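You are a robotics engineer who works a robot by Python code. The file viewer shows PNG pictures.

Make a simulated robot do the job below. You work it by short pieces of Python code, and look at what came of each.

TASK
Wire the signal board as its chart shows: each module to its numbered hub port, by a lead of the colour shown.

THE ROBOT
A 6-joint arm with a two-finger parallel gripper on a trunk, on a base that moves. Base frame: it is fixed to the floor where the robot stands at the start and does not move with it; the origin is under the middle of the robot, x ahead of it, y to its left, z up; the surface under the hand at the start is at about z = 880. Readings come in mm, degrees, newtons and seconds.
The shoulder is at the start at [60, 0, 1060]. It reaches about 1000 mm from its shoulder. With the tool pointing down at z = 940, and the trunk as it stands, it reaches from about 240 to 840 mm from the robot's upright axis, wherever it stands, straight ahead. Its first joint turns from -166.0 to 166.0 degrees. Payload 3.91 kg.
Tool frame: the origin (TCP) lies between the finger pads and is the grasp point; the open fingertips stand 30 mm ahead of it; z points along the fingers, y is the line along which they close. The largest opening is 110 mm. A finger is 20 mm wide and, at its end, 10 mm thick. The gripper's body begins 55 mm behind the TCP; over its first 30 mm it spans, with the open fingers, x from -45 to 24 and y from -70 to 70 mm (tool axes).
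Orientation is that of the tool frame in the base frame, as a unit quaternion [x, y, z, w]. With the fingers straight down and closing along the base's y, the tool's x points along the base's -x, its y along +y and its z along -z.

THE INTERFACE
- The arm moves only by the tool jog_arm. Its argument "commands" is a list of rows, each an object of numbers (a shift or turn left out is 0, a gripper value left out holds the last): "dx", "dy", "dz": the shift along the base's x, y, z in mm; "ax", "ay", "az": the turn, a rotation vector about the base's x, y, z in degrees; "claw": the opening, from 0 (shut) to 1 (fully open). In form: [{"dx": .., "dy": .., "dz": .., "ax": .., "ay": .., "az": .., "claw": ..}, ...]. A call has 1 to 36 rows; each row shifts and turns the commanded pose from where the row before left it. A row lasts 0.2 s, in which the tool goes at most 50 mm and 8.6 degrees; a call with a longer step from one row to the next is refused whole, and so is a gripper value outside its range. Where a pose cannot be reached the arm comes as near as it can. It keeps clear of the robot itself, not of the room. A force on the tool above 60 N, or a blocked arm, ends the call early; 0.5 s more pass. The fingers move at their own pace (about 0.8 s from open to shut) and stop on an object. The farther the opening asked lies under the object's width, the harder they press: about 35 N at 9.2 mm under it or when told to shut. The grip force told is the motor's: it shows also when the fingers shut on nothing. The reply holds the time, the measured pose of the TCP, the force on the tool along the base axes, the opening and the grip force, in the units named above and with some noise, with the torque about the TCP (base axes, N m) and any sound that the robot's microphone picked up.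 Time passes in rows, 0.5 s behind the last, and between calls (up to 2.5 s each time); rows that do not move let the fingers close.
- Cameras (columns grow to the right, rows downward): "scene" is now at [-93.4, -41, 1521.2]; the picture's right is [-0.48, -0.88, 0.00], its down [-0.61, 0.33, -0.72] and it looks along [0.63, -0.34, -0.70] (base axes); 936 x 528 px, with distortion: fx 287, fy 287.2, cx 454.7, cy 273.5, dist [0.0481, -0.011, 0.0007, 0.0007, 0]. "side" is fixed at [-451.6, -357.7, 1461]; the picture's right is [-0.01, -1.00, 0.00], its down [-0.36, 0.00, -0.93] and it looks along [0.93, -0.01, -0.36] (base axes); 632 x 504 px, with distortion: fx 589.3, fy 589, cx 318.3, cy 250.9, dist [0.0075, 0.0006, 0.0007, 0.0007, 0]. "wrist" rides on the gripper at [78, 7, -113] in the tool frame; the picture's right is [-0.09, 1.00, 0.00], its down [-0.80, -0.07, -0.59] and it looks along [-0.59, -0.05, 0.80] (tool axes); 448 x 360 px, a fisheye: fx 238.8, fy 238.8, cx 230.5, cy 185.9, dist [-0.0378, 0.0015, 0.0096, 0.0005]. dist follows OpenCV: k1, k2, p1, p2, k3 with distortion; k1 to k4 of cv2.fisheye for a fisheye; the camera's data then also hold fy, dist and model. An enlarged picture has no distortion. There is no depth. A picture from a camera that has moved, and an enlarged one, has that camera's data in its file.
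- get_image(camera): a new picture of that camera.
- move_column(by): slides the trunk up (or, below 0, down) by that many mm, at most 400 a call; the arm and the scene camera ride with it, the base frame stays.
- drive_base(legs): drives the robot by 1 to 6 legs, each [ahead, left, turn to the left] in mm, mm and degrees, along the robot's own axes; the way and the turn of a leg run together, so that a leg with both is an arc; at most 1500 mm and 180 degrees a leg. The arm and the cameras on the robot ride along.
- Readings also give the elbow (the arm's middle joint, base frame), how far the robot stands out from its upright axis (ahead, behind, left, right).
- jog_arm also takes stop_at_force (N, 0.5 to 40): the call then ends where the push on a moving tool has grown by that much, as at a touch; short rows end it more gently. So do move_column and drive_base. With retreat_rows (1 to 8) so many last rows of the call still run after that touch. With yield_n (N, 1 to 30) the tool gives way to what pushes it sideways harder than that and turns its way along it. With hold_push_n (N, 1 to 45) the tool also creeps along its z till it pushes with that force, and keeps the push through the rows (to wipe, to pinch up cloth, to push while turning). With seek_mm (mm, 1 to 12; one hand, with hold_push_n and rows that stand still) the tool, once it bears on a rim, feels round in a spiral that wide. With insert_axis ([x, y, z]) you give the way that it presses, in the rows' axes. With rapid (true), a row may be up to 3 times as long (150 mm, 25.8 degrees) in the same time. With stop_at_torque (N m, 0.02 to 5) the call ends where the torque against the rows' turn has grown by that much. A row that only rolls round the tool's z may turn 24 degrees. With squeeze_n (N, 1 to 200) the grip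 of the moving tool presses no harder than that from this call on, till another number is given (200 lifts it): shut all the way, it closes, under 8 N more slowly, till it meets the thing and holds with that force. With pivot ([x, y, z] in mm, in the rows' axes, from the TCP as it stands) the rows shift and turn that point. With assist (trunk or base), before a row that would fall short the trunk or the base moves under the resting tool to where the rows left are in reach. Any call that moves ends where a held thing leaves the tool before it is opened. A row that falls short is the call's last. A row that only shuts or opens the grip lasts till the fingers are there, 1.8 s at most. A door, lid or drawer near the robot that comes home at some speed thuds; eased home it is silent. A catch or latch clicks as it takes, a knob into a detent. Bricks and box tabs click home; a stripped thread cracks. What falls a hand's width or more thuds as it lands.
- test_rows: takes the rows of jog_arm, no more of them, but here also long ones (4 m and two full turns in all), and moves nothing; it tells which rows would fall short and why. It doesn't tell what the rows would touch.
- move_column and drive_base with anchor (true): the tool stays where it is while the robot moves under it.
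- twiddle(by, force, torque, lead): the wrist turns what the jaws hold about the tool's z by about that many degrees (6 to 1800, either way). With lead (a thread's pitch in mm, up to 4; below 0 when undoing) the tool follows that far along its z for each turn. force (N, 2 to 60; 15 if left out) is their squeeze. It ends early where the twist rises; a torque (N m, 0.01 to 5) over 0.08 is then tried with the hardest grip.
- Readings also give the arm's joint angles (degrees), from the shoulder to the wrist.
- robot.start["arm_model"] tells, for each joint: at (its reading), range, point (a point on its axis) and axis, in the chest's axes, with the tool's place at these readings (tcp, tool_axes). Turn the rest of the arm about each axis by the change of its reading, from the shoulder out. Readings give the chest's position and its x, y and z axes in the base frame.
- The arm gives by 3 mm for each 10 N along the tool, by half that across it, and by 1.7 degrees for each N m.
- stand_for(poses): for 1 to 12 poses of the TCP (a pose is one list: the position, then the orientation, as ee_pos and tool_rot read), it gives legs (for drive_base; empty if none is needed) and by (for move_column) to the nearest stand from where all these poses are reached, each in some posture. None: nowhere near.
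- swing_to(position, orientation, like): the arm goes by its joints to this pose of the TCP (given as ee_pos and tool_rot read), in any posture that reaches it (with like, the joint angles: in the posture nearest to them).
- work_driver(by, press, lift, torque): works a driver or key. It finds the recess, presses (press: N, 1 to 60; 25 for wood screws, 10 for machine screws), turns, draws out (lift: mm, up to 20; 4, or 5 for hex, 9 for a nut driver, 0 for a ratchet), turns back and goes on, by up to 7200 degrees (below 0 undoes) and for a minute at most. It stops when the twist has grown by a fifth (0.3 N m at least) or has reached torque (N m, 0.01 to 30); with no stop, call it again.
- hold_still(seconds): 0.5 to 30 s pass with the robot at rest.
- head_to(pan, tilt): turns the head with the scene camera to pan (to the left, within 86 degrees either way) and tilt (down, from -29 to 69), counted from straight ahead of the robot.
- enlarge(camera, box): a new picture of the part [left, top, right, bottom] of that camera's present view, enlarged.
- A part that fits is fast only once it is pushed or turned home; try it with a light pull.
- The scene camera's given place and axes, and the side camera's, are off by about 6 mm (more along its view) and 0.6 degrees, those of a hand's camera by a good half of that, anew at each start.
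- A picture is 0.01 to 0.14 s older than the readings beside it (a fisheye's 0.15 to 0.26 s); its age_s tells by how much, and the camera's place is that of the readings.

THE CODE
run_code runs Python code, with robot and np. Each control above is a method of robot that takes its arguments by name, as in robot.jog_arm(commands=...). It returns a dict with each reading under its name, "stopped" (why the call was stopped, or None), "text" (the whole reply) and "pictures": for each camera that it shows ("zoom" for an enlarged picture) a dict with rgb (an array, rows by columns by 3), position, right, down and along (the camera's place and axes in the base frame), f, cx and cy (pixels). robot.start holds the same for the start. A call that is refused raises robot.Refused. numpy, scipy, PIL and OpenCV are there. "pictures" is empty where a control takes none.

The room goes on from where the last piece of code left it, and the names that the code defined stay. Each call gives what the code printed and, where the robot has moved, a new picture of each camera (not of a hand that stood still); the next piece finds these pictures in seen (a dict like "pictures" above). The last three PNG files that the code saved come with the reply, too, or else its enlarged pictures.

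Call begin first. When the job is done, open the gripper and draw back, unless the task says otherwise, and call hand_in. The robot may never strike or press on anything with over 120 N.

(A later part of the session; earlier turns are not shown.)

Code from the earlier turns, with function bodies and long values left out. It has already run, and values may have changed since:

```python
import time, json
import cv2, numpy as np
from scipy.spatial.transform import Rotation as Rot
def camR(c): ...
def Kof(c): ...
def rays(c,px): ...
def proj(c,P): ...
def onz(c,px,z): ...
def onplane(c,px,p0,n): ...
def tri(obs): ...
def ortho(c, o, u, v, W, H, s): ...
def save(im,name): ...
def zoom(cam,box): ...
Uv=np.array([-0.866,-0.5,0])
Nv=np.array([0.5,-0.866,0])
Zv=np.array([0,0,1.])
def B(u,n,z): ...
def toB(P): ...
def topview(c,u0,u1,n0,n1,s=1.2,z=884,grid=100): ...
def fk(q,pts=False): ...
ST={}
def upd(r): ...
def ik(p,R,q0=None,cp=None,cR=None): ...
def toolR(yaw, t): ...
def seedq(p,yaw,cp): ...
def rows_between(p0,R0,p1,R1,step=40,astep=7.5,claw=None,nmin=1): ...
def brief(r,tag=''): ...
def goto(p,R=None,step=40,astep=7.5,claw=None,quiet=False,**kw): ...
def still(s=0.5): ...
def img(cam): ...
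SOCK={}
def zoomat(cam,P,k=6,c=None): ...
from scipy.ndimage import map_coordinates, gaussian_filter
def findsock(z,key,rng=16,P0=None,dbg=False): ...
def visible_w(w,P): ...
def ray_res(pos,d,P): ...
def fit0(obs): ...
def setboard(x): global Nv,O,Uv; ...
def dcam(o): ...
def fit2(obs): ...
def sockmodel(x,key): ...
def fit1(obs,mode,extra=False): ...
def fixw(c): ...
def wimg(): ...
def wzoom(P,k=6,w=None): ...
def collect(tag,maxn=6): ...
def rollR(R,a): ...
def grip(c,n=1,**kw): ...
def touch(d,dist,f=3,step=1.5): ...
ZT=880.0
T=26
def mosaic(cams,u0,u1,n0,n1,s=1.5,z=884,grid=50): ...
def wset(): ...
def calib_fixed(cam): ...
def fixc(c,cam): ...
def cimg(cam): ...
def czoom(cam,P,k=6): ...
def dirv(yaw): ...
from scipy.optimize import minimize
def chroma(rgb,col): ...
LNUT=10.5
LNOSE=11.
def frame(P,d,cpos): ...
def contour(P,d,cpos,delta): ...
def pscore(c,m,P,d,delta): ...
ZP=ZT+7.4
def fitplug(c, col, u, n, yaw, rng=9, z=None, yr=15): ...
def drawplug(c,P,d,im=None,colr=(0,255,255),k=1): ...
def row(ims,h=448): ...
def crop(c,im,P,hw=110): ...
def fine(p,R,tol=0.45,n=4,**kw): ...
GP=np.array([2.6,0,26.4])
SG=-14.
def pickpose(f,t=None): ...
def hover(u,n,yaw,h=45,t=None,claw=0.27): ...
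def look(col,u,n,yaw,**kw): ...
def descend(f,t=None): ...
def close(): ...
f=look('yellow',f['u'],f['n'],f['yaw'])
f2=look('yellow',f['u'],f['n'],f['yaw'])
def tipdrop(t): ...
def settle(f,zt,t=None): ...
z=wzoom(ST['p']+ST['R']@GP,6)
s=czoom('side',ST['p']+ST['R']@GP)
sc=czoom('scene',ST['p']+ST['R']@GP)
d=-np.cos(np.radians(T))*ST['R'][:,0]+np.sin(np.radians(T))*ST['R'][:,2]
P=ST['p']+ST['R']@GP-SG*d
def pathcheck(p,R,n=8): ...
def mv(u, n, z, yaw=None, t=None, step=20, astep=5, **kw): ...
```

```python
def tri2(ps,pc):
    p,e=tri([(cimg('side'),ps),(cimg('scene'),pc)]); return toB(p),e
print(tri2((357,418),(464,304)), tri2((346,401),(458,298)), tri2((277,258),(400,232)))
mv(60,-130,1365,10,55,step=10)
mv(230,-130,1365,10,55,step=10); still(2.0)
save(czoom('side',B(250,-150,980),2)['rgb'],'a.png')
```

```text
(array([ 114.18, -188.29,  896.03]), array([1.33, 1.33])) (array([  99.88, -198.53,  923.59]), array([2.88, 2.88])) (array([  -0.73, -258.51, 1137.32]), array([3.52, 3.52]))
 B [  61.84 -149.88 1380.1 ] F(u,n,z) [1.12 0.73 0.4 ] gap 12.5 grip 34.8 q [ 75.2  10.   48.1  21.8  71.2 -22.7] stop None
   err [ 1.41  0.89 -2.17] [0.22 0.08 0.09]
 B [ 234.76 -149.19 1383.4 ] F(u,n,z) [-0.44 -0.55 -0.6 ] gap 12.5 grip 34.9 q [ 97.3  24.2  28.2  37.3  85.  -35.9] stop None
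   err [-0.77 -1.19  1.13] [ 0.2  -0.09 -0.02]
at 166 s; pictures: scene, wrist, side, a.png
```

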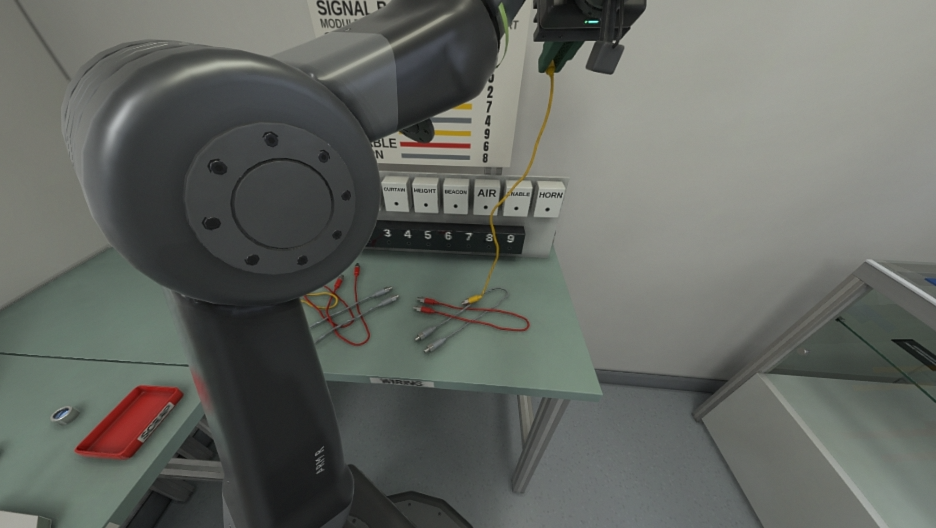

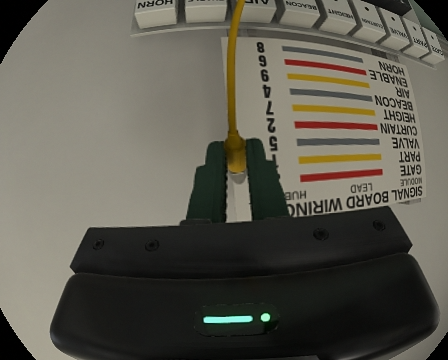

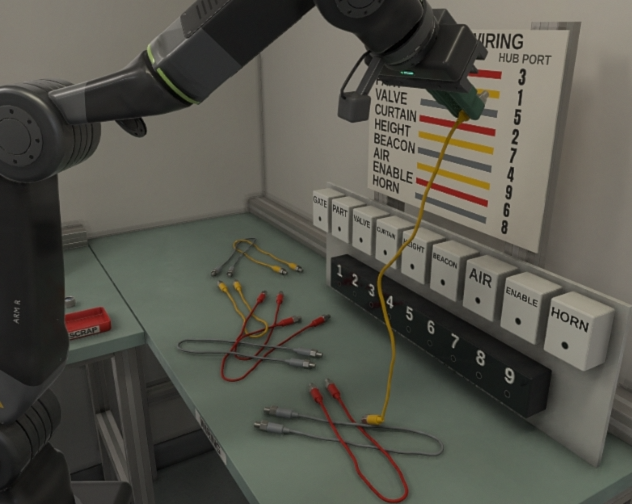

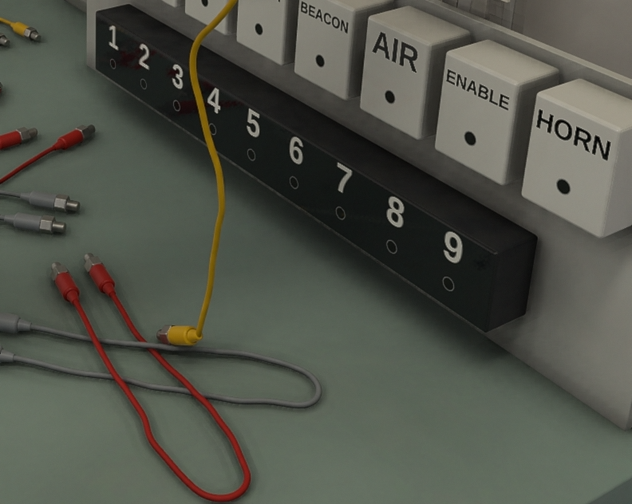

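```python
print(tri2((368,418),(468,302)), tri2((382,420),(481,297)))
mv(170,-140,1370,10,62,step=10)
mv(170,-140,1425,10,68,step=8); still(2.0)
save(czoom('side',B(200,-150,980),2)['rgb'],'a.png')
```

```text
(array([ 123.9, -176.2,  895. ]), array([1.18, 1.18])) (array([ 155.35, -173.34,  911.38]), array([0.54, 0.54]))
 B [ 173.75 -161.29 1384.2 ] F(u,n,z) [ 0.55 -0.44  0.4 ] gap 12.5 grip 34.9 q [ 93.4  14.2  44.3  39.8  72.1 -38.2] stop None
   err [ 0.31 -0.36 -0.49] [-0.39 -0.16  0.05]
 B [ 172.52 -164.97 1436.6 ] F(u,n,z) [-0.32  0.65 -0.7 ] gap 12.5 grip 35.6 q [ 94.7  14.9  37.3  42.9  73.1 -35.8] stop None
   err [ 0.43  2.36 -0.7 ] [-0.06  0.3  -0.01]
at 174 s; pictures: scene, wrist, side, a.png
```

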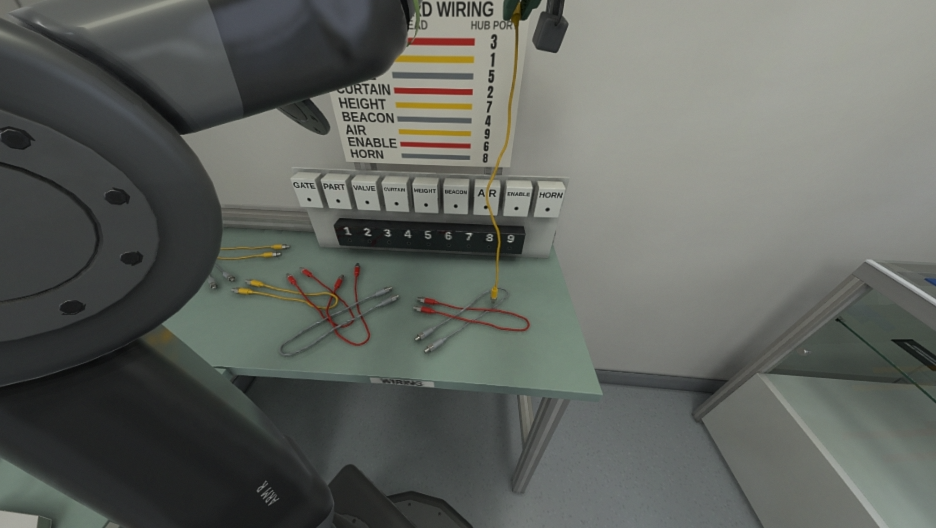

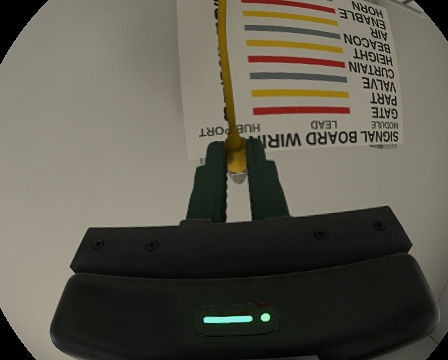

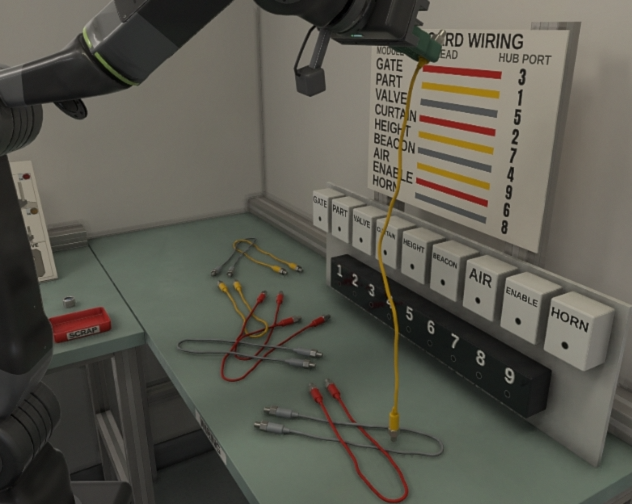

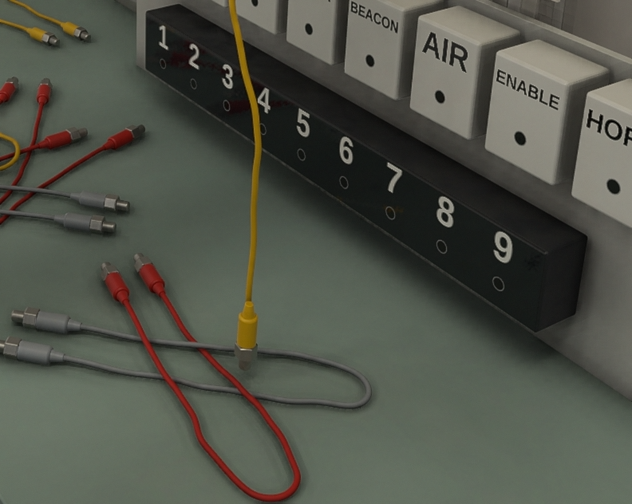

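```python
print(tri2((393,441),(494,305)))
mv(170,-140,1442,10,68,step=8)
mv(310,-115,1442,-25,68,step=7,astep=2); still(2.5)
a=czoom('side',B(300,-150,930),2.5)['rgb']
mv(310,-118,1415,-25,68,step=6)
mv(310,-190,1375,-20,62,step=8,astep=2); still(0.5)
b=czoom('side',B(300,-150,930),2.5)['rgb']
mv(305,-270,1270,-10,50,step=10,astep=2); still(0.5)
c=czoom('side',B(300,-150,930),2.5)['rgb']
save(row([a,b,c],380),'a.png')
```

```text
(array([ 188.09, -179.14,  895.84]), array([3.2, 3.2]))
 B [ 175.05 -162.63 1454.6 ] F(u,n,z) [-0.65  0.27 -0.8 ] gap 12.5 grip 35.5 q [ 94.8  16.4  32.6  42.6  75.7 -33.2] stop None
   err [-0.57 -0.94  0.3 ] [ 0.27 -0.1  -0.15]
 B [ 299.47 -137.31 1453.8 ] F(u,n,z) [ 0.04 -0.72 -0.2 ] gap 12.5 grip 34.9 q [90.8 23.5 28.2  6.2 60.5 -5.4] stop None
   err [ 0.    1.17 -0.5 ] [-0.13  0.09 -0.18]
 B [ 300.55 -139.22 1427.7 ] F(u,n,z) [-0.72 -0.04 -0.8 ] gap 12.5 grip 35.1 q [91.  21.1 36.2  6.8 54.9 -6.4] stop None
   err [-0.38 -0.32  0.4 ] [-0.08  0.14 -0.12]
 B [ 302.98 -211.36 1390.9 ] F(u,n,z) [ 0.52 -0.3  -0.3 ] gap 12.5 grip 35.1 q [ 99.3  14.5  45.4  20.   61.1 -19.3] stop None
   err [-0.77  0.25  1.21] [ 0.2 -0.3  0.1]
 B [ 303.12 -288.78 1286.8 ] F(u,n,z) [-0.99 -0.11  0.2 ] gap 12.5 grip 34.6 q [109.9  10.7  58.9  31.8  70.9 -39.9] stop None
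   err [-1.42 -0.24 -2.16] [-0.16 -0.15  0.15]
at 196 s; pictures: scene, wrist, side, a.png
```

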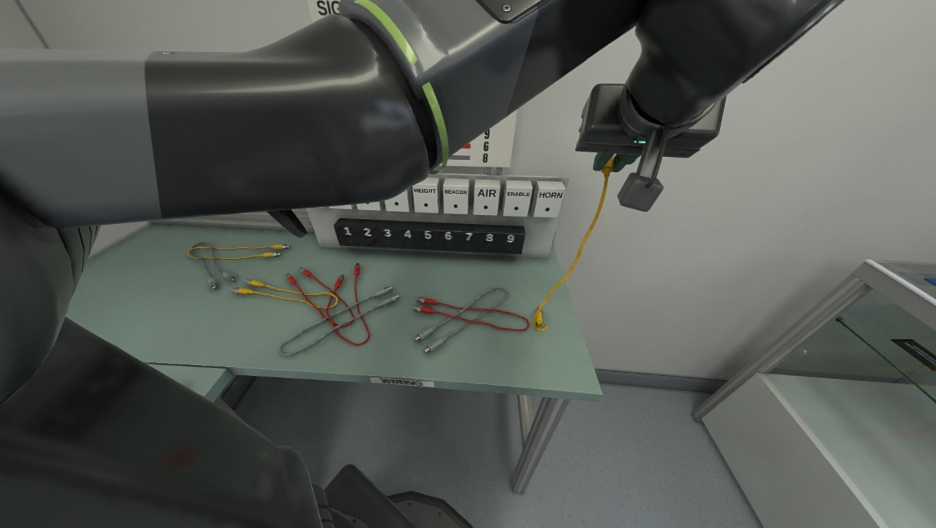

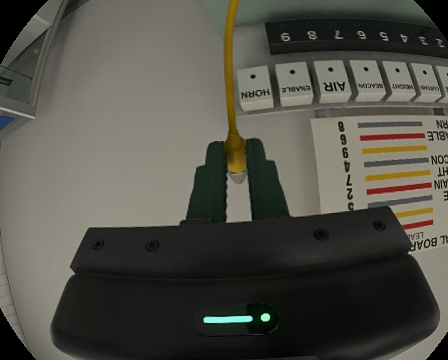

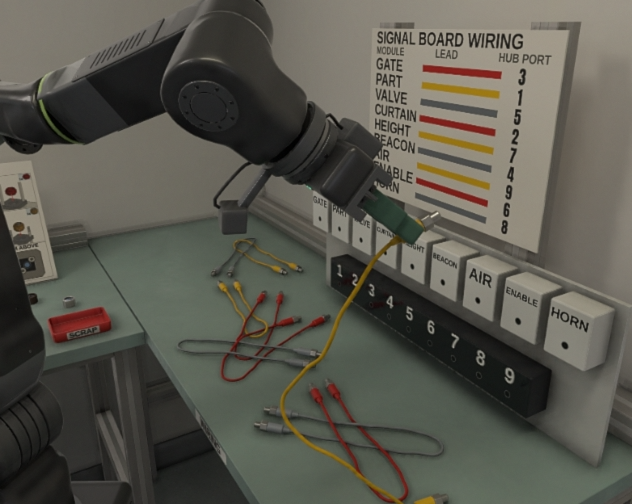

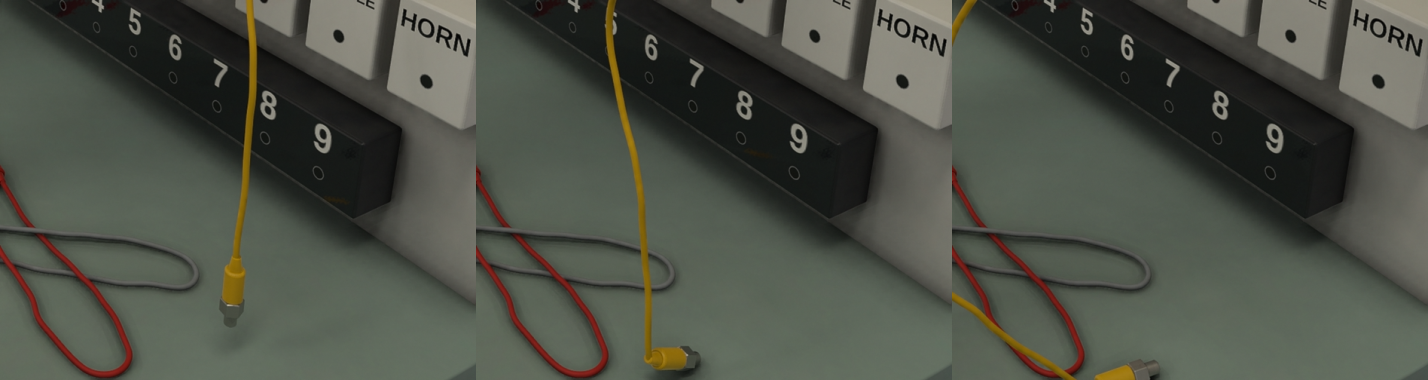

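```python
mv(290,-230,1130,0,35,step=12,astep=3)
mv(245,-130,1010,0,T,step=12,astep=3)
DT=np.array([-np.cos(np.radians(T)),0,np.sin(np.radians(T))]); UPT=np.array([-np.sin(np.radians(T)),0,-np.cos(np.radians(T))])
HAND=dict(P=GP-SG*DT,d=DT.copy())
def handW(): return ST['p']+ST['R']@HAND['P'], ST['R']@HAND['d']
def inspose(S,gap):
    # tool pose with the nose tip 'gap' before the socket point S, plug axis along N
    R0=toolR(0,T); dW=R0@HAND['d']; ax=np.cross(dW,Nv); R=Rot.from_rotvec(ax).as_matrix()@R0
    return S-Nv*(gap+LNUT+LNOSE)-R@HAND['P'],R
def fithand(z,col):
    m=chroma(z['rgb'],col); P0=GP-SG*DT; Y=np.array([0,1.,0])
    def pose(x):
        d=DT+Y*np.radians(x[2]); return P0+DT*x[0]+Y*x[1],d/np.linalg.norm(d)
    def sc(x,mm,dl):
        P,d=pose(x); return -pscore(z,mm,z['tp']+z['tR']@P,z['tR']@d,dl)
    x=np.array([min(np.arange(-8,8.1,1),key=lambda a:sc([a,0,0],m,1.0)),0,0.])
    for dl in(0.8,0.35):
        x=minimize(sc,x,args=(m,dl),method='Nelder-Mead',options=dict(initial_simplex=x+np.r_[np.zeros((1,3)),np.diag([dl,dl/2,2*dl])],xatol=0.02,fatol=1e-4)).x
    return x,-sc(x,m,0.8),pose(x)
p,R=inspose(SOCK[9],25); goto(p,R,step=10); fine(p,R); still(0.6)
P,d=handW(); z=wzoom(P+10*d,6); print(fithand(z,'yellow')[:2])
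o=findsock(z,9,5); print(toB(o['P'])-toB(SOCK[9]),o['score'],o['r'],o['res'])
def drawsock(c,S,im):
    a=np.linspace(0,2*np.pi,30)[:,None]; Q=S+5.4*(Uv*np.cos(a)+Zv*np.sin(a))
    for x,y in proj(c,Q)[::3]: cv2.circle(im,(int(round(x*16)),int(round(y*16))),12,(255,0,255),-1,cv2.LINE_AA,4)
    return im
s=czoom('side',P+10*d); sc=czoom('scene',P+10*d)
save(row([drawsock(z,o['P'],drawplug(z,P,d)),crop(s,drawsock(s,o['P'],drawplug(s,P,d)),P+10*d,150),crop(sc,drawsock(sc,o['P'],drawplug(sc,P,d)),P+10*d,100)]),'a.png')
```

```text
B [ 289.67 -243.33 1153.  ] F(u,n,z) [-0.88  0.28 -0.4 ] gap 12.5 grip 34.5 q [102.6  18.9  65.5  24.6  70.2 -46.3] stop None
   err [ 0.12  0.44 -0.12] [-0.09  0.1   0.25]
 B [ 245.95 -137.44 1036.9 ] F(u,n,z) [-0.35  0.2  -1.  ] gap 12.5 grip 35.2 q [ 88.9  30.6  67.2  14.5  59.6 -33.9] stop None
   err [ 0.09 -2.03  2.03] [-0.28 -0.21  0.  ]
 B [230.19 -70.23 966.1 ] F(u,n,z) [-0.35  0.2   0.4 ] gap 12.5 grip 34.5 q [ 84.4  40.2  63.7  13.1  52.9 -30.2] stop None
   err [ 1.28  1.32 -0.14] [ 0.18  0.04 -0.2 ]
(array([-0.47, -0.02, -0.1 ]), np.float32(0.70357555))
[ 1.1   0.   -1.37] 0.8846585750579834 5.182110059025915 0.038216154978913064
at 208 s; pictures: scene, wrist, side, a.png
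```

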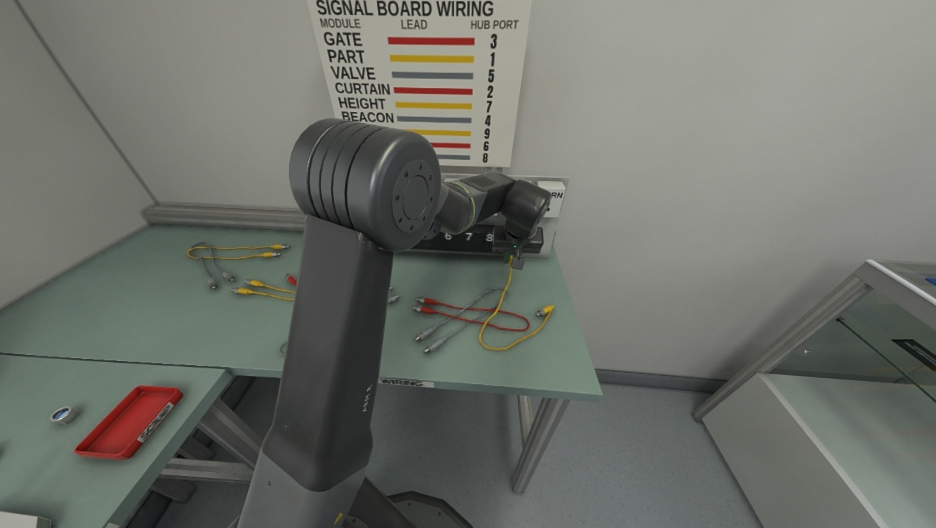

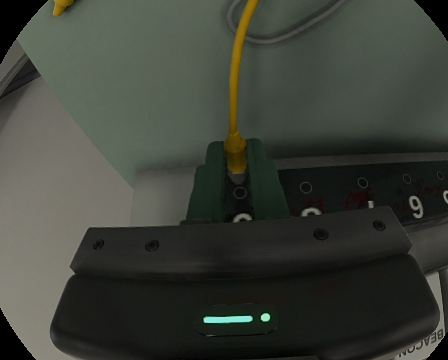

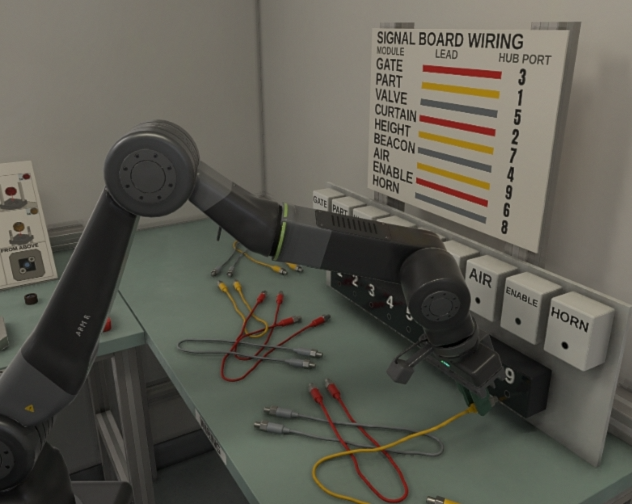

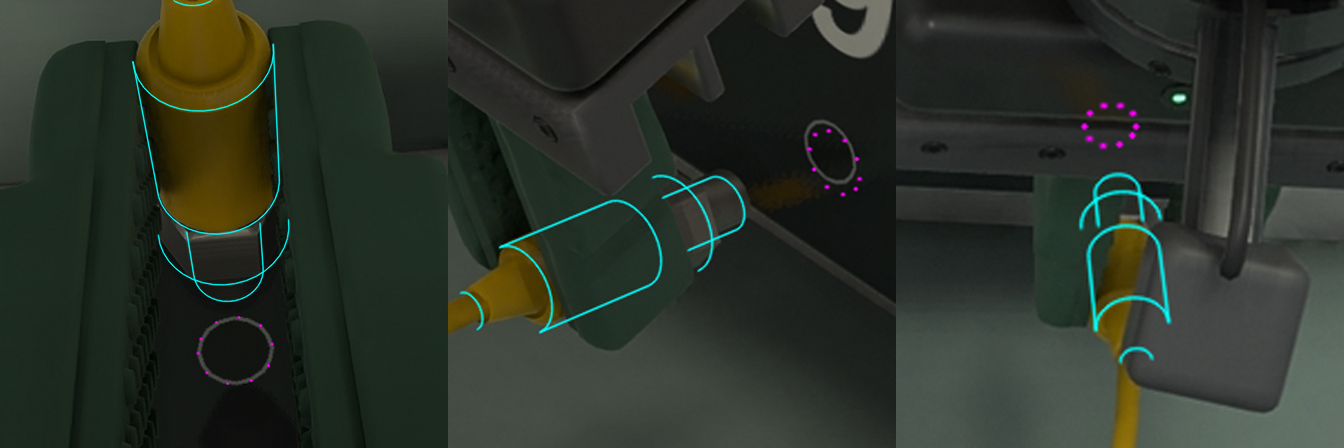

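```python
x,scr,(HP,Hd)=fithand(z,'yellow'); HAND=dict(P=HP,d=Hd)
S=SOCK[9]+0.8*Uv-0.7*Zv
def tipB():
    P,d=handW(); return toB(P+d*(LNUT+LNOSE))
def FB(r): return np.array([np.dot(r['ft_force'],v) for v in (Uv,Nv,Zv)])
p,R=inspose(S,4); fine(p,R,0.3); still(); print('tip',tipB(),toB(S))
P,d=handW(); s1=czoom('side',P+15*d)
r=touch(Nv,12,5,1.0); print('tip',tipB(),FB(r),r['stopped']); print(r['text'].split('\n')[-2:]); r=still(); print('tip',tipB(),FB(r),r['ft_torque'])
P,d=handW(); z=wzoom(P+10*d,6); s=czoom('side',P+15*d)
save(row([drawplug(z,P,d),crop(s1,s1['rgb'],P+10*d,120),crop(s,s['rgb'],P+10*d,120)]),'a.png')
```

```text
tip [233.63  -4.59 940.26] [232.77  -0.   940.68]
tip [232.36  -2.18 941.  ] [ 0.12 -0.19  0.9 ] stopped in row 5: the force on the tool changed by as much as was asked; the commanded pose now lies on the row's line, as far along as the tool got
['head pan, tilt: [-55.0, 40.1]', "stopped in row 5: the force on the tool changed by as much as was asked; the commanded pose now lies on the row's line, as far along as the tool got"]
tip [232.56  -2.35 940.96] [-2.3  -0.16  2.3 ] [-0.07, -0.07, 0.05]
at 214 s; pictures: scene, wrist, side, a.png
```

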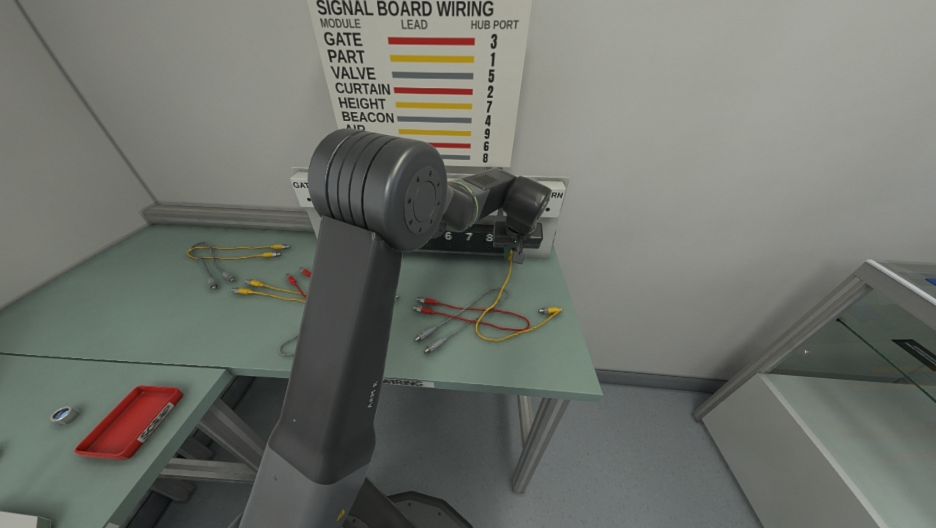

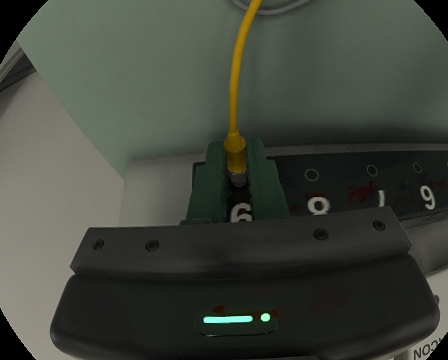

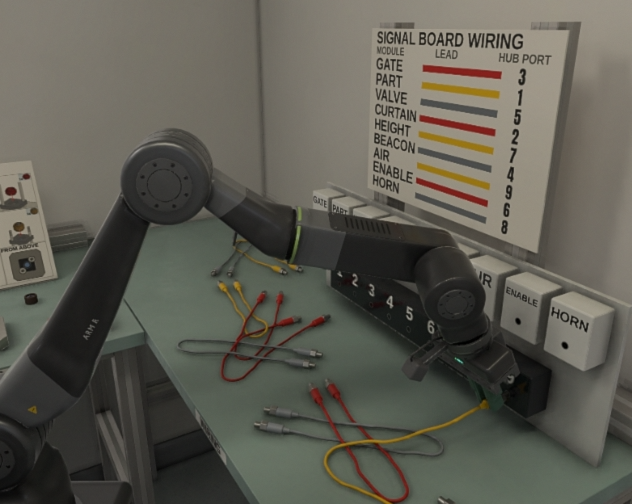

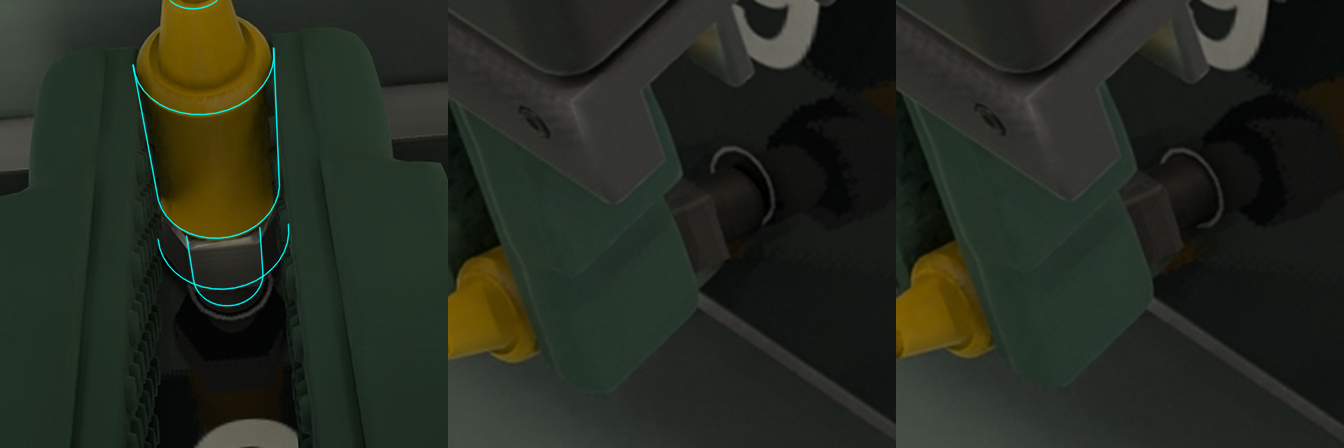

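```python
STD=('time_s','ee_pos','tool_rot','ft_force','ft_torque','finger_gap','grip_force','joint angles','elbow','joints allow','trunk travel','robot x','stands out','chest','head pan')
def extra(r): return [l for l in r['text'].split('\n') if not l.startswith(STD)]
def step(v,n=2,**kw):
    v=np.array(v,float); return upd(robot.jog_arm(commands=[dict(dx=v[0],dy=v[1],dz=v[2])]+[dict(dx=0.)]*n,**kw))
F=np.array([-2.3,0,2.3])
for i in range(18):
    r=step(Nv*1.0+np.clip(F[0]*0.08,-.4,.4)*Uv+np.clip(F[2]*0.08,-.4,.4)*Zv); F=FB(r); print(i,tipB(),F,r['ft_torque'],extra(r))
    if F[1]<-14 or 'click' in r['text']: break
P,d=handW(); z=wzoom(P+10*d,6); s=czoom('side',P+15*d)
save(row([drawplug(z,P,d),crop(s,s['rgb'],P+10*d,120)]),'a.png')
```

```text
0 [233.13  -0.99 941.81] [-1.3  -0.63  1.5 ] [0.04, 0.0, 0.02] ['mean force: [-0.18, 1.5, 0.24]']
1 [231.88  -0.64 941.9 ] [-1.74 -3.16 -0.5 ] [0.12, 0.02, 0.04] ['mean force: [-0.67, 2.62, -0.16]']
2 [231.93  -0.55 941.9 ] [-1.68 -3.65 -0.2 ] [0.07, 0.03, 0.09] ['mean force: [0.24, 3.94, -0.22]']
3 [232.83   0.19 941.6 ] [-1.91 -4.44 -0.1 ] [0.12, 0.03, 0.11] ['mean force: [-0.39, 5.15, -1.03]']
4 [232.38   0.82 941.3 ] [-0.89 -5.27 -0.7 ] [0.13, 0.06, 0.08] ['mean force: [-1.45, 5.02, -0.46]']
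5 [232.48   1.38 941.35] [-0.72 -7.35 -0.5 ] [0.18, 0.1, 0.03] ['mean force: [-2.7, 5.76, -0.85]']
6 [232.39   1.43 941.35] [ 0.   -7.31 -0.6 ] [0.15, 0.09, 0.03] ['mean force: [-2.64, 5.69, -0.93]']
7 [232.75   1.55 942.58] [-0.38 -8.36 -1.8 ] [0.22, 0.1, 0.0] ['mean force: [-4.2, 6.16, -1.16]']
8 [232.77   2.05 942.63] [-1.5  -8.28 -0.5 ] [0.23, 0.11, 0.04] ['mean force: [-3.83, 8.39, -0.83]']
9 [232.47   3.47 942.11] [ -1.21 -12.74   1.4 ] [0.22, 0.11, 0.02] ['mean force: [-4.91, 10.58, -0.08]']
10 [232.65   4.38 941.73] [ -0.22 -10.65   1.5 ] [0.17, 0.11, 0.03] ['mean force: [-4.94, 10.2, 1.44]']
11 [232.19   7.55 941.53] [-0.85 -9.36  0.9 ] [0.21, 0.09, 0.03] ['mean force: [-4.91, 9.82, 1.42]', 'heard: snap']
12 [232.24   7.69 941.62] [-1.1  -9.79  0.8 ] [0.17, 0.09, 0.05] ['mean force: [-4.36, 8.95, 0.68]']
13 [232.27   8.08 942.03] [ -0.64 -10.18   1.2 ] [0.23, 0.09, 0.05] ['mean force: [-4.56, 9.75, 0.98]']
14 [232.31   8.3  942.06] [ -1.08 -12.7   -0.3 ] [0.33, 0.18, 0.05] ['mean force: [-5.41, 11.45, -0.55]']
15 [232.32   8.28 941.89] [ -0.39 -15.89  -0.3 ] [0.41, 0.17, 0.04] ['mean force: [-6.75, 14.27, -0.13]']
at 225 s; pictures: scene, wrist, side, a.png
```

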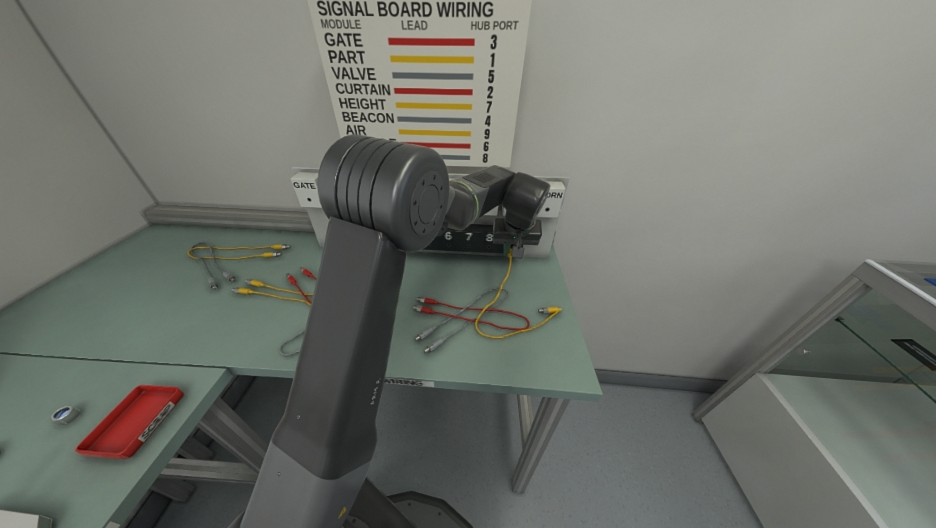

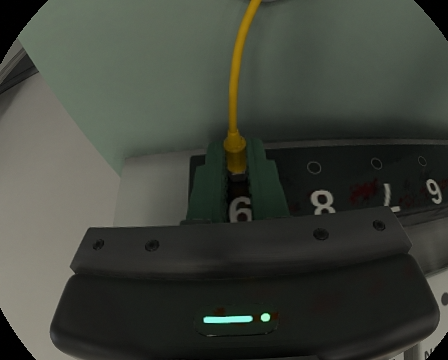

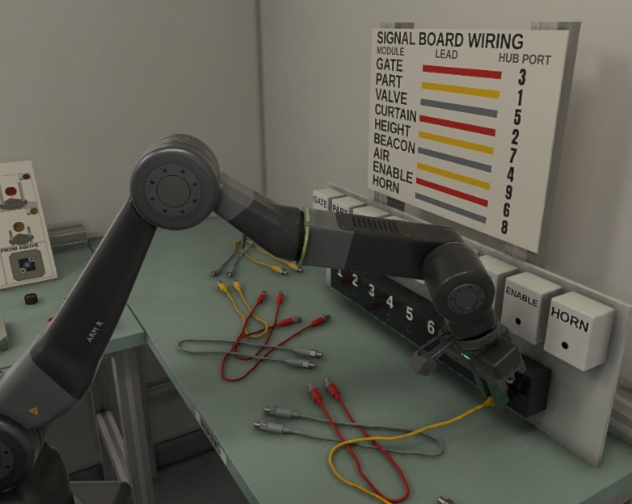

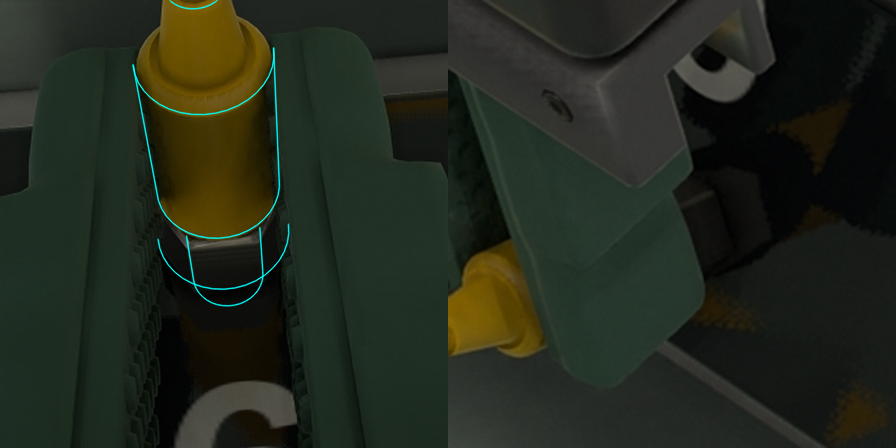

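```python
def MF(r):
    for l in r['text'].split('\n'):
        if l.startswith('mean force'): 
            v=np.array(json.loads(l.split(':')[1])); return np.array([v@Uv,v@Nv,v[2]])
    return FB(r)
for i in range(14):
    r=step(-Nv*1.0,3); F=MF(r); print(i,tipB(),F,extra(r)[1:])
    if F[1]>3.5: break
```

```text
0 [232.34   8.35 942.01] [ -1.26 -13.5   -0.35] []
1 [232.28   8.33 942.09] [ 0.98 -9.61 -0.6 ] []
2 [232.25   8.28 942.03] [-0.34 -7.53  0.81] []
3 [232.29   8.3  942.06] [-0.76 -6.33  1.09] []
4 [232.26   8.15 942.02] [ 1.81 -2.39 -0.47] []
5 [232.28   8.25 942.16] [ 2.83  1.31 -1.42] []
6 [232.12   8.21 942.13] [ 2.85  4.26 -1.45] []
at 232 s; pictures: scene, wrist, side
```

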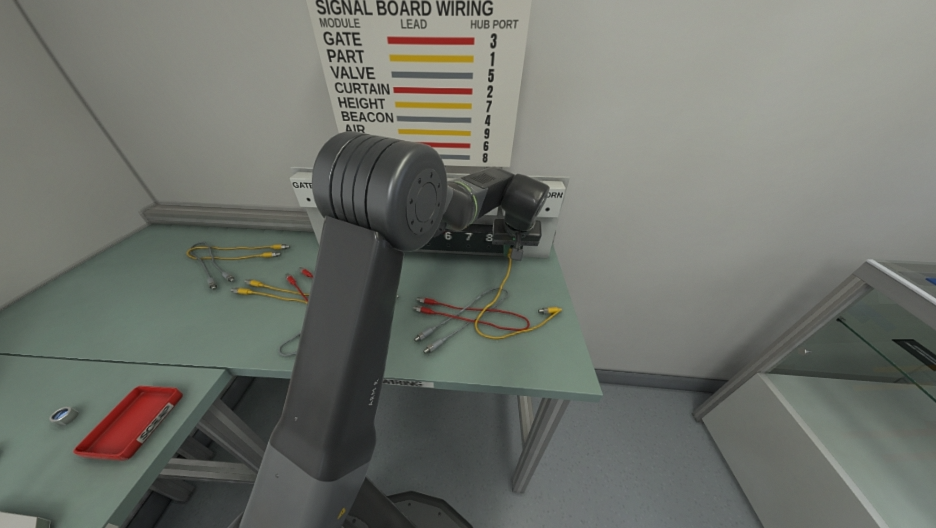

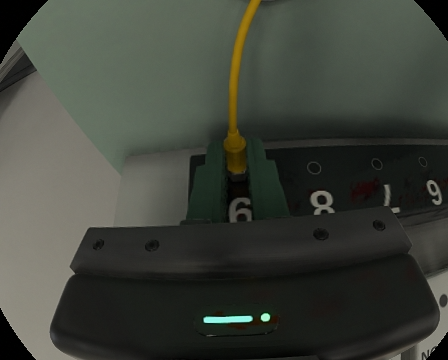

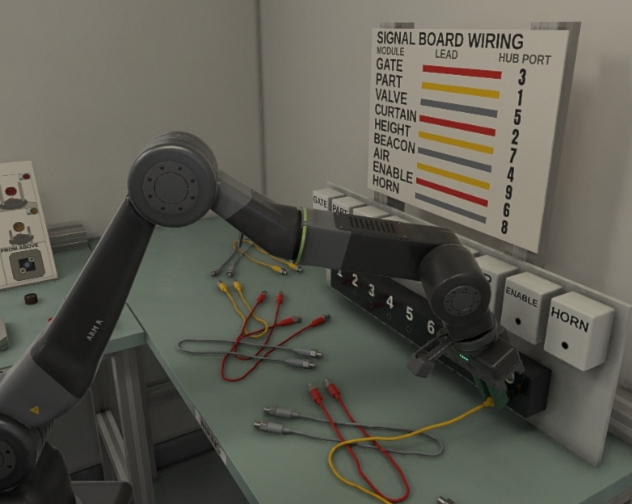

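```python
def release(back=55):
    upd(robot.jog_arm(commands=[dict(claw=0.27)])); r=upd(robot.jog_arm(commands=[dict(claw=0.27)]*2))
    v=-ST['R'][:,2]*back
    r=goto(ST['p']+v,step=8,quiet=True); print('released',r['finger_gap'],extra(r))
step(1.5*Nv); release()
def survey(us,u0,u1,s=1.5,zz=1200,n=-150,claw=1):
    cs=[]
    for u in us:
        goto(B(u,n,zz),toolR(0,5),quiet=True,claw=claw,step=30); still(0.5); cs+=wset()
    ST['cs']=cs
    return mosaic(cs,u0,u1,-400,30,s)
mv(220,-140,1080,0,20,quiet=True)
s=czoom('side',SOCK[9]-25*Nv,6)
save(s['rgb'],'a.png')
save(survey([180],-120,420),'top.png')
```

```text
released 29.1 []
at 239 s; pictures: scene, wrist, side, a.png, top.png
```

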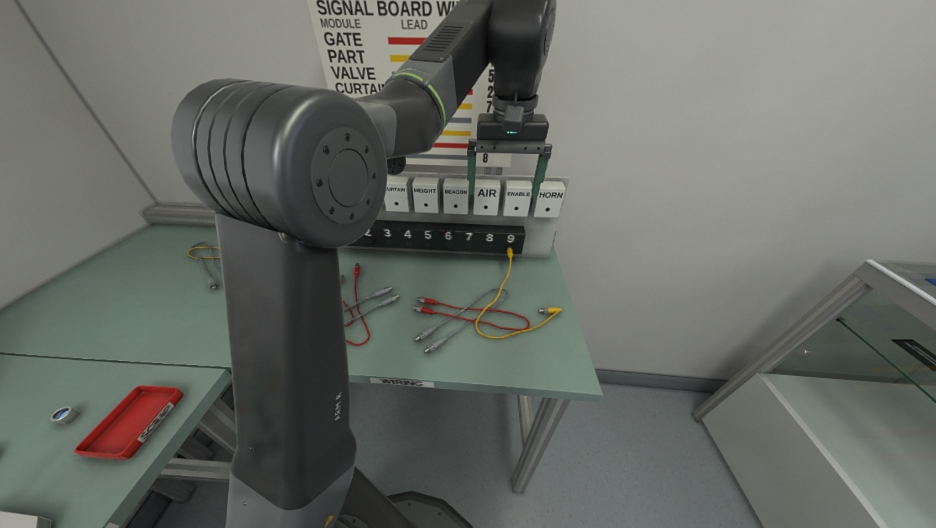

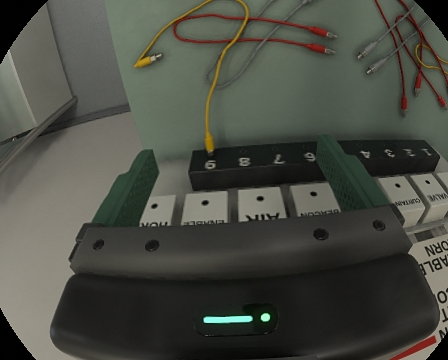

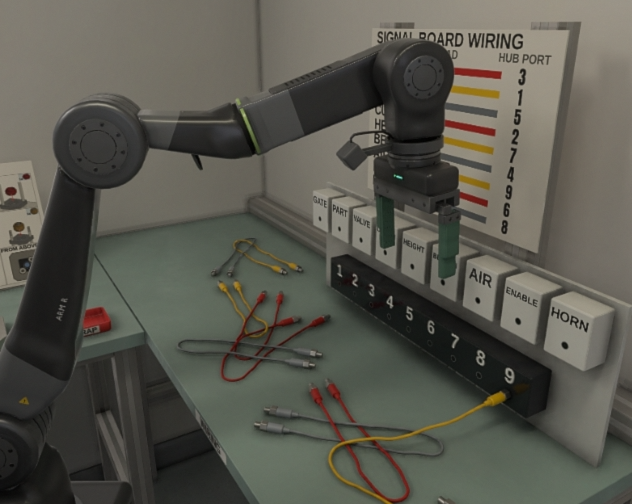

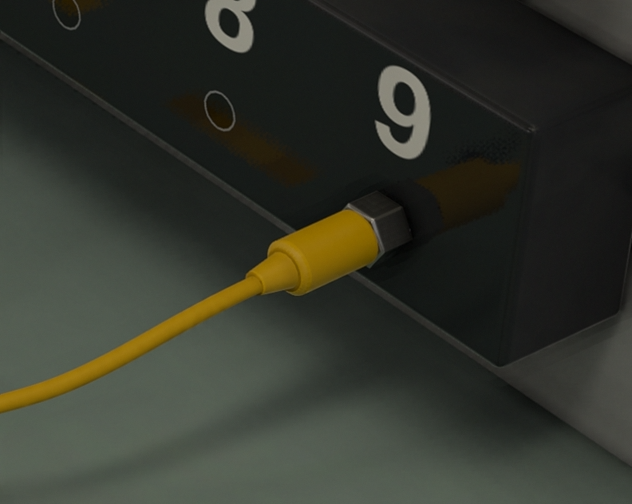

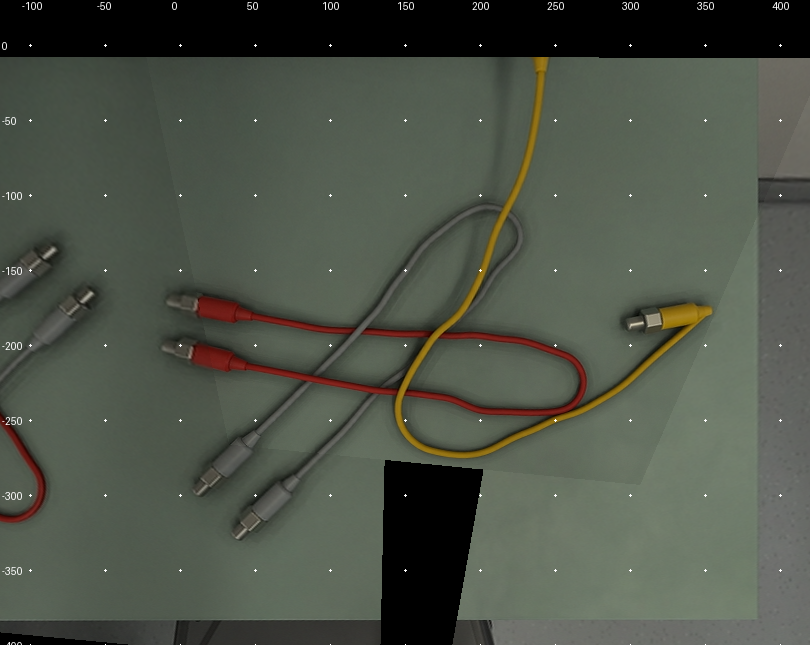

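```python
def pick(col,u,n,yaw,claw=0.25,t=None,hz=1010,check=True):
    R=toolR(yaw,T if t is None else t)
    p=B(u,n,hz)-R@GP; q,e=pathcheck(p,R,12)
    if e>1.5: raise RuntimeError(f'reach {q} {e}')
    goto(p,R,quiet=True,claw=claw,step=30)
    hover(u,n,yaw,40,t,claw); f=look(col,u,n,yaw)
    if f['score']<0.35: save(f['im'],'a.png'); raise RuntimeError('poor fit')
    if abs(f['yaw']-yaw)>5 or np.hypot(f['u']-u,f['n']-n)>5:
        hover(f['u'],f['n'],f['yaw'],35,t,claw); f=look(col,f['u'],f['n'],f['yaw'],rng=3)
    f['P']=f['P']-1.0*f['d']
    zt=descend(f,t)
    if zt>ZT+tipdrop(T if t is None else t)+2.6:
        save(row([f['im'],wzoom(f['P'],4)['rgb']]),'a.png'); raise RuntimeError('touched high')
    g=settle(f,min(zt,ZT+tipdrop(T if t is None else t)+1.2),t)
    r=close()
    goto(ST['p']+25*Zv,step=6,quiet=True); still()
    z=wzoom(ST['p']+ST['R']@(GP+10*DT),6); ims=[f['im'],g['im']]
    if t is None:
        x,scr,(HP,Hd)=fithand(z,col); HAND.update(P=HP,d=Hd); print('in hand',x,scr,'gap',ST['r']['finger_gap']); ims.append(drawplug(z,*handW()))
    else: ims.append(z['rgb'])
    save(row(ims,300),'a.png'); return g
g=pick('red',25,-175,82,claw=0.225)
```

```text
plug red [  27.53 -176.13   78.54    0.93]
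touch z 911.5 True want 912.2679278039495 err [1.23 0.29]
settle [  28.7  -174.78   79.06    0.73] shift [-0.18 -0.15  0.12]
closed B [  39.78 -176.01  913.8 ] F(u,n,z) [0.39 0.47 1.1 ] gap 12.6 grip 34.7 q [  76.    34.7   80.    27.8   70.  -106.2] stop None
in hand [-2.2  -0.64 -0.48] 0.5690445 gap 12.6
at 255 s; pictures: scene, wrist, side, a.png
```

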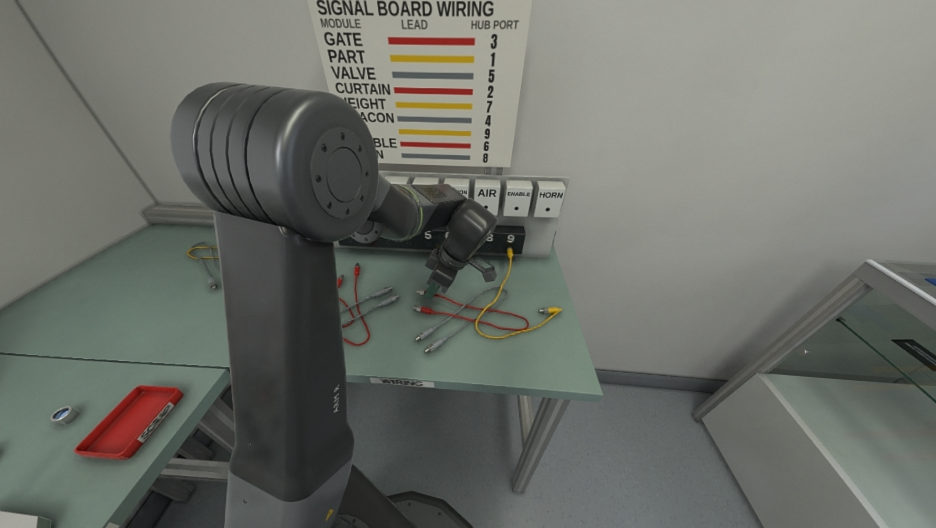

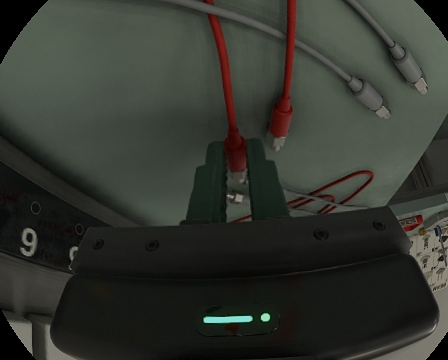

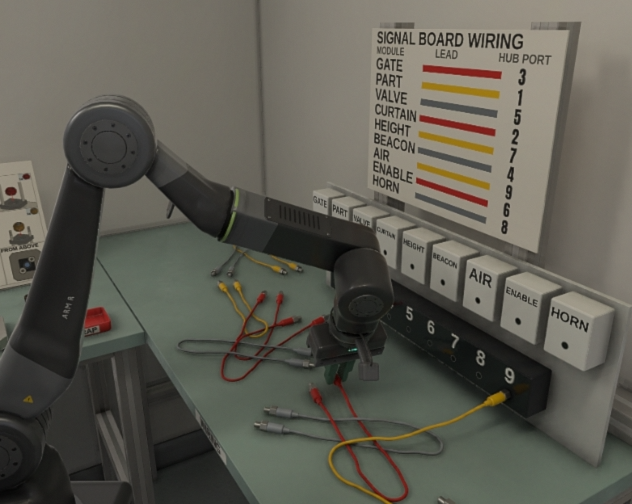

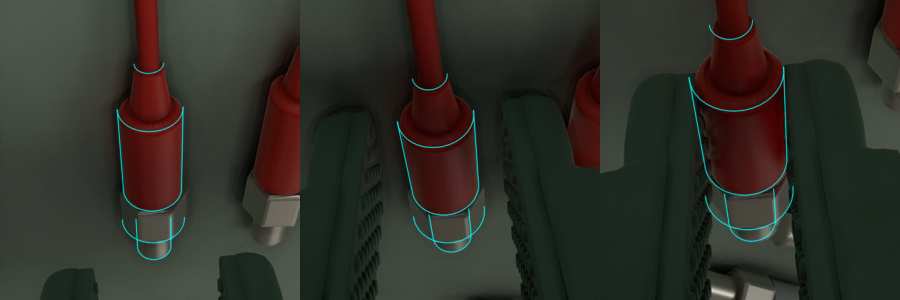

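```python
def fithand2(z,col,dh):
    m=chroma(z['rgb'],col); P0=GP-SG*DT-UPT*dh; v,l=None,None
    def sc(a,dl):
        P=z['tp']+z['tR']@(P0+DT*a); d=z['tR']@DT
        i,o=contour(P,d,z['position'],dl); i=i[-12:]; o=o[-12:]; px=proj(z,np.r_[i,o]); val=map_coordinates(m,[px[:,1],px[:,0]],order=1,mode='nearest')
        return np.mean(val[:12]-val[12:])
    A=np.arange(-8,8,0.1); S_=np.array([sc(a,0.5)+sc(a,0.9) for a in A]); a=A[np.argmax(gaussian_filter(S_,2))]
    HAND.update(P=P0+DT*a,d=DT.copy(),dh=dh,a=a); return a,S_.max()/2
LOG=[]; OFF=np.array([-0.4,0.3])
def align(key,col,gap=25):
    p,R=inspose(SOCK[key],gap); goto(p,R,step=10,astep=3,quiet=True); fine(p,R,0.6,2); still(0.6)
    P,d=handW(); z=wzoom(P+10*d,6); a,sc=fithand2(z,col,HAND['dh'])
    o=findsock(z,key,5,P0=SOCK[key]-2.0*Nv); dS=toB(o['P'])-toB(SOCK[key])
    print('align',key,'axial',round(a,2),round(float(sc),2),'sock',dS,round(o['score'],2),round(o['res'],2))
    P,d=handW(); s=czoom('side',P+10*d)
    ST['ims']=[drawsock(z,o['P'],drawplug(z,P,d)),crop(s,drawsock(s,SOCK[key],drawplug(s,P,d)),P+5*d,130)]
    if o['score']<0.5 or o['res']>0.2 or np.abs(dS[[0,2]]).max()>4: print('socket not trusted'); S=SOCK[key].copy()
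    else: S=o['P']+2.0*Nv+OFF[0]*Uv+OFF[1]*Zv
    ST['S']=S; return S
def push(key,S,maxn=32):
    p,R=inspose(S,6.5); goto(p,R,step=6,quiet=True); fine(p,R,0.5,2)
    F=np.zeros(3); snap=False; tr=[]; SB=toB(S); n0=None
    for i in range(maxn):
        t=tipB()
        if np.linalg.norm(F)<1.8 and t[1]<-1: lat=np.clip((SB-t)[[0,2]]*0.5,-.4,.4)
        else: lat=np.clip(F[[0,2]]*0.1,-.4,.4)
        r=step(Nv*1.3+lat[0]*Uv+lat[1]*Zv,2); F=(MF(r)+FB(r))/2; t=tipB()
        heard=[l for l in extra(r) if not l.startswith('mean')]
        tr.append((t.copy(),F.copy(),heard))
        if any('snap' in h or 'click' in h for h in heard): snap=True
        if (snap and F[1]<-13.5) or F[1]<-21 or (F[1]<-9 and t[1]<-1.5): break
    ST['tr']=tr
    print('push',key,'snap',snap,'tip',t,'tip-S',(t-SB)[[0,2]],'F',F,'steps',i+1,[(j,h) for j,(a,b,h) in enumerate(tr) if h])
    print('   n/F:',' '.join(f'{a[1]:.1f}/{-b[1]:.0f}' for a,b,h in tr))
    LOG.append((key,snap,t,SB)); return snap
def pulltest():
    t0=tipB()
    r=step(-Nv*2.5,2)
    for i in range(12):
        r=step(-Nv*1.0,3); F=MF(r); t=tipB()
        if F[1]>3.5 or t0[1]-t[1]>2: break
    ok=F[1]>3.5 and t0[1]-t[1]<1.2
    print('pull',F,'moved',round(t0[1]-t[1],2),'ok',ok,[l for l in extra(r) if not l.startswith('mean')]); step(1.4*Nv); return ok
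def insert(key,col):
    S=align(key,col)
    if push(key,S) and pulltest():
        release(); s=czoom('side',SOCK[key]-22*Nv,6); ST['ims'].append(s['rgb']); ok=True
    else:
        P,d=handW(); ST['ims']+=[wzoom(P+10*d,6)['rgb'],czoom('side',P+10*d)['rgb']]; ok=False
    save(row(ST['ims'],300),'b.png'); print('INSERTED' if ok else 'NOT INSERTED',key); return ok
HAND['dh']=1.3; print(fithand2(wzoom(ST['p']+ST['R']@(GP+10*DT),6),'red',1.3))
mv(30,-160,950,60,step=10,quiet=True); mv(58,-110,950,0,step=10,astep=4,quiet=True)
insert(6,'red')
```

```text
(np.float64(0.09999999999997122), np.float32(0.6547036))
align 6 axial 0.2 0.98 sock [ 0.58 -2.    1.77] 0.85 0.02
push 6 snap True tip [ 57.59   8.73 942.43] tip-S [-0.58 -1.02] F [  0.67 -13.67  -1.21] steps 16 [(13, ['heard: snap'])]
   n/F: -6.8/-0 -4.9/-0 -3.7/-0 -1.4/0 -1.0/1 1.2/2 1.7/4 1.3/4 2.9/6 3.2/8 4.8/10 5.0/10 4.8/12 9.2/9 8.8/11 8.7/14
pull [ 2.23  5.45 -1.59] moved 0.88 ok True []
released 29.4 []
INSERTED 6
at 285 s; pictures: scene, wrist, side, b.png
```

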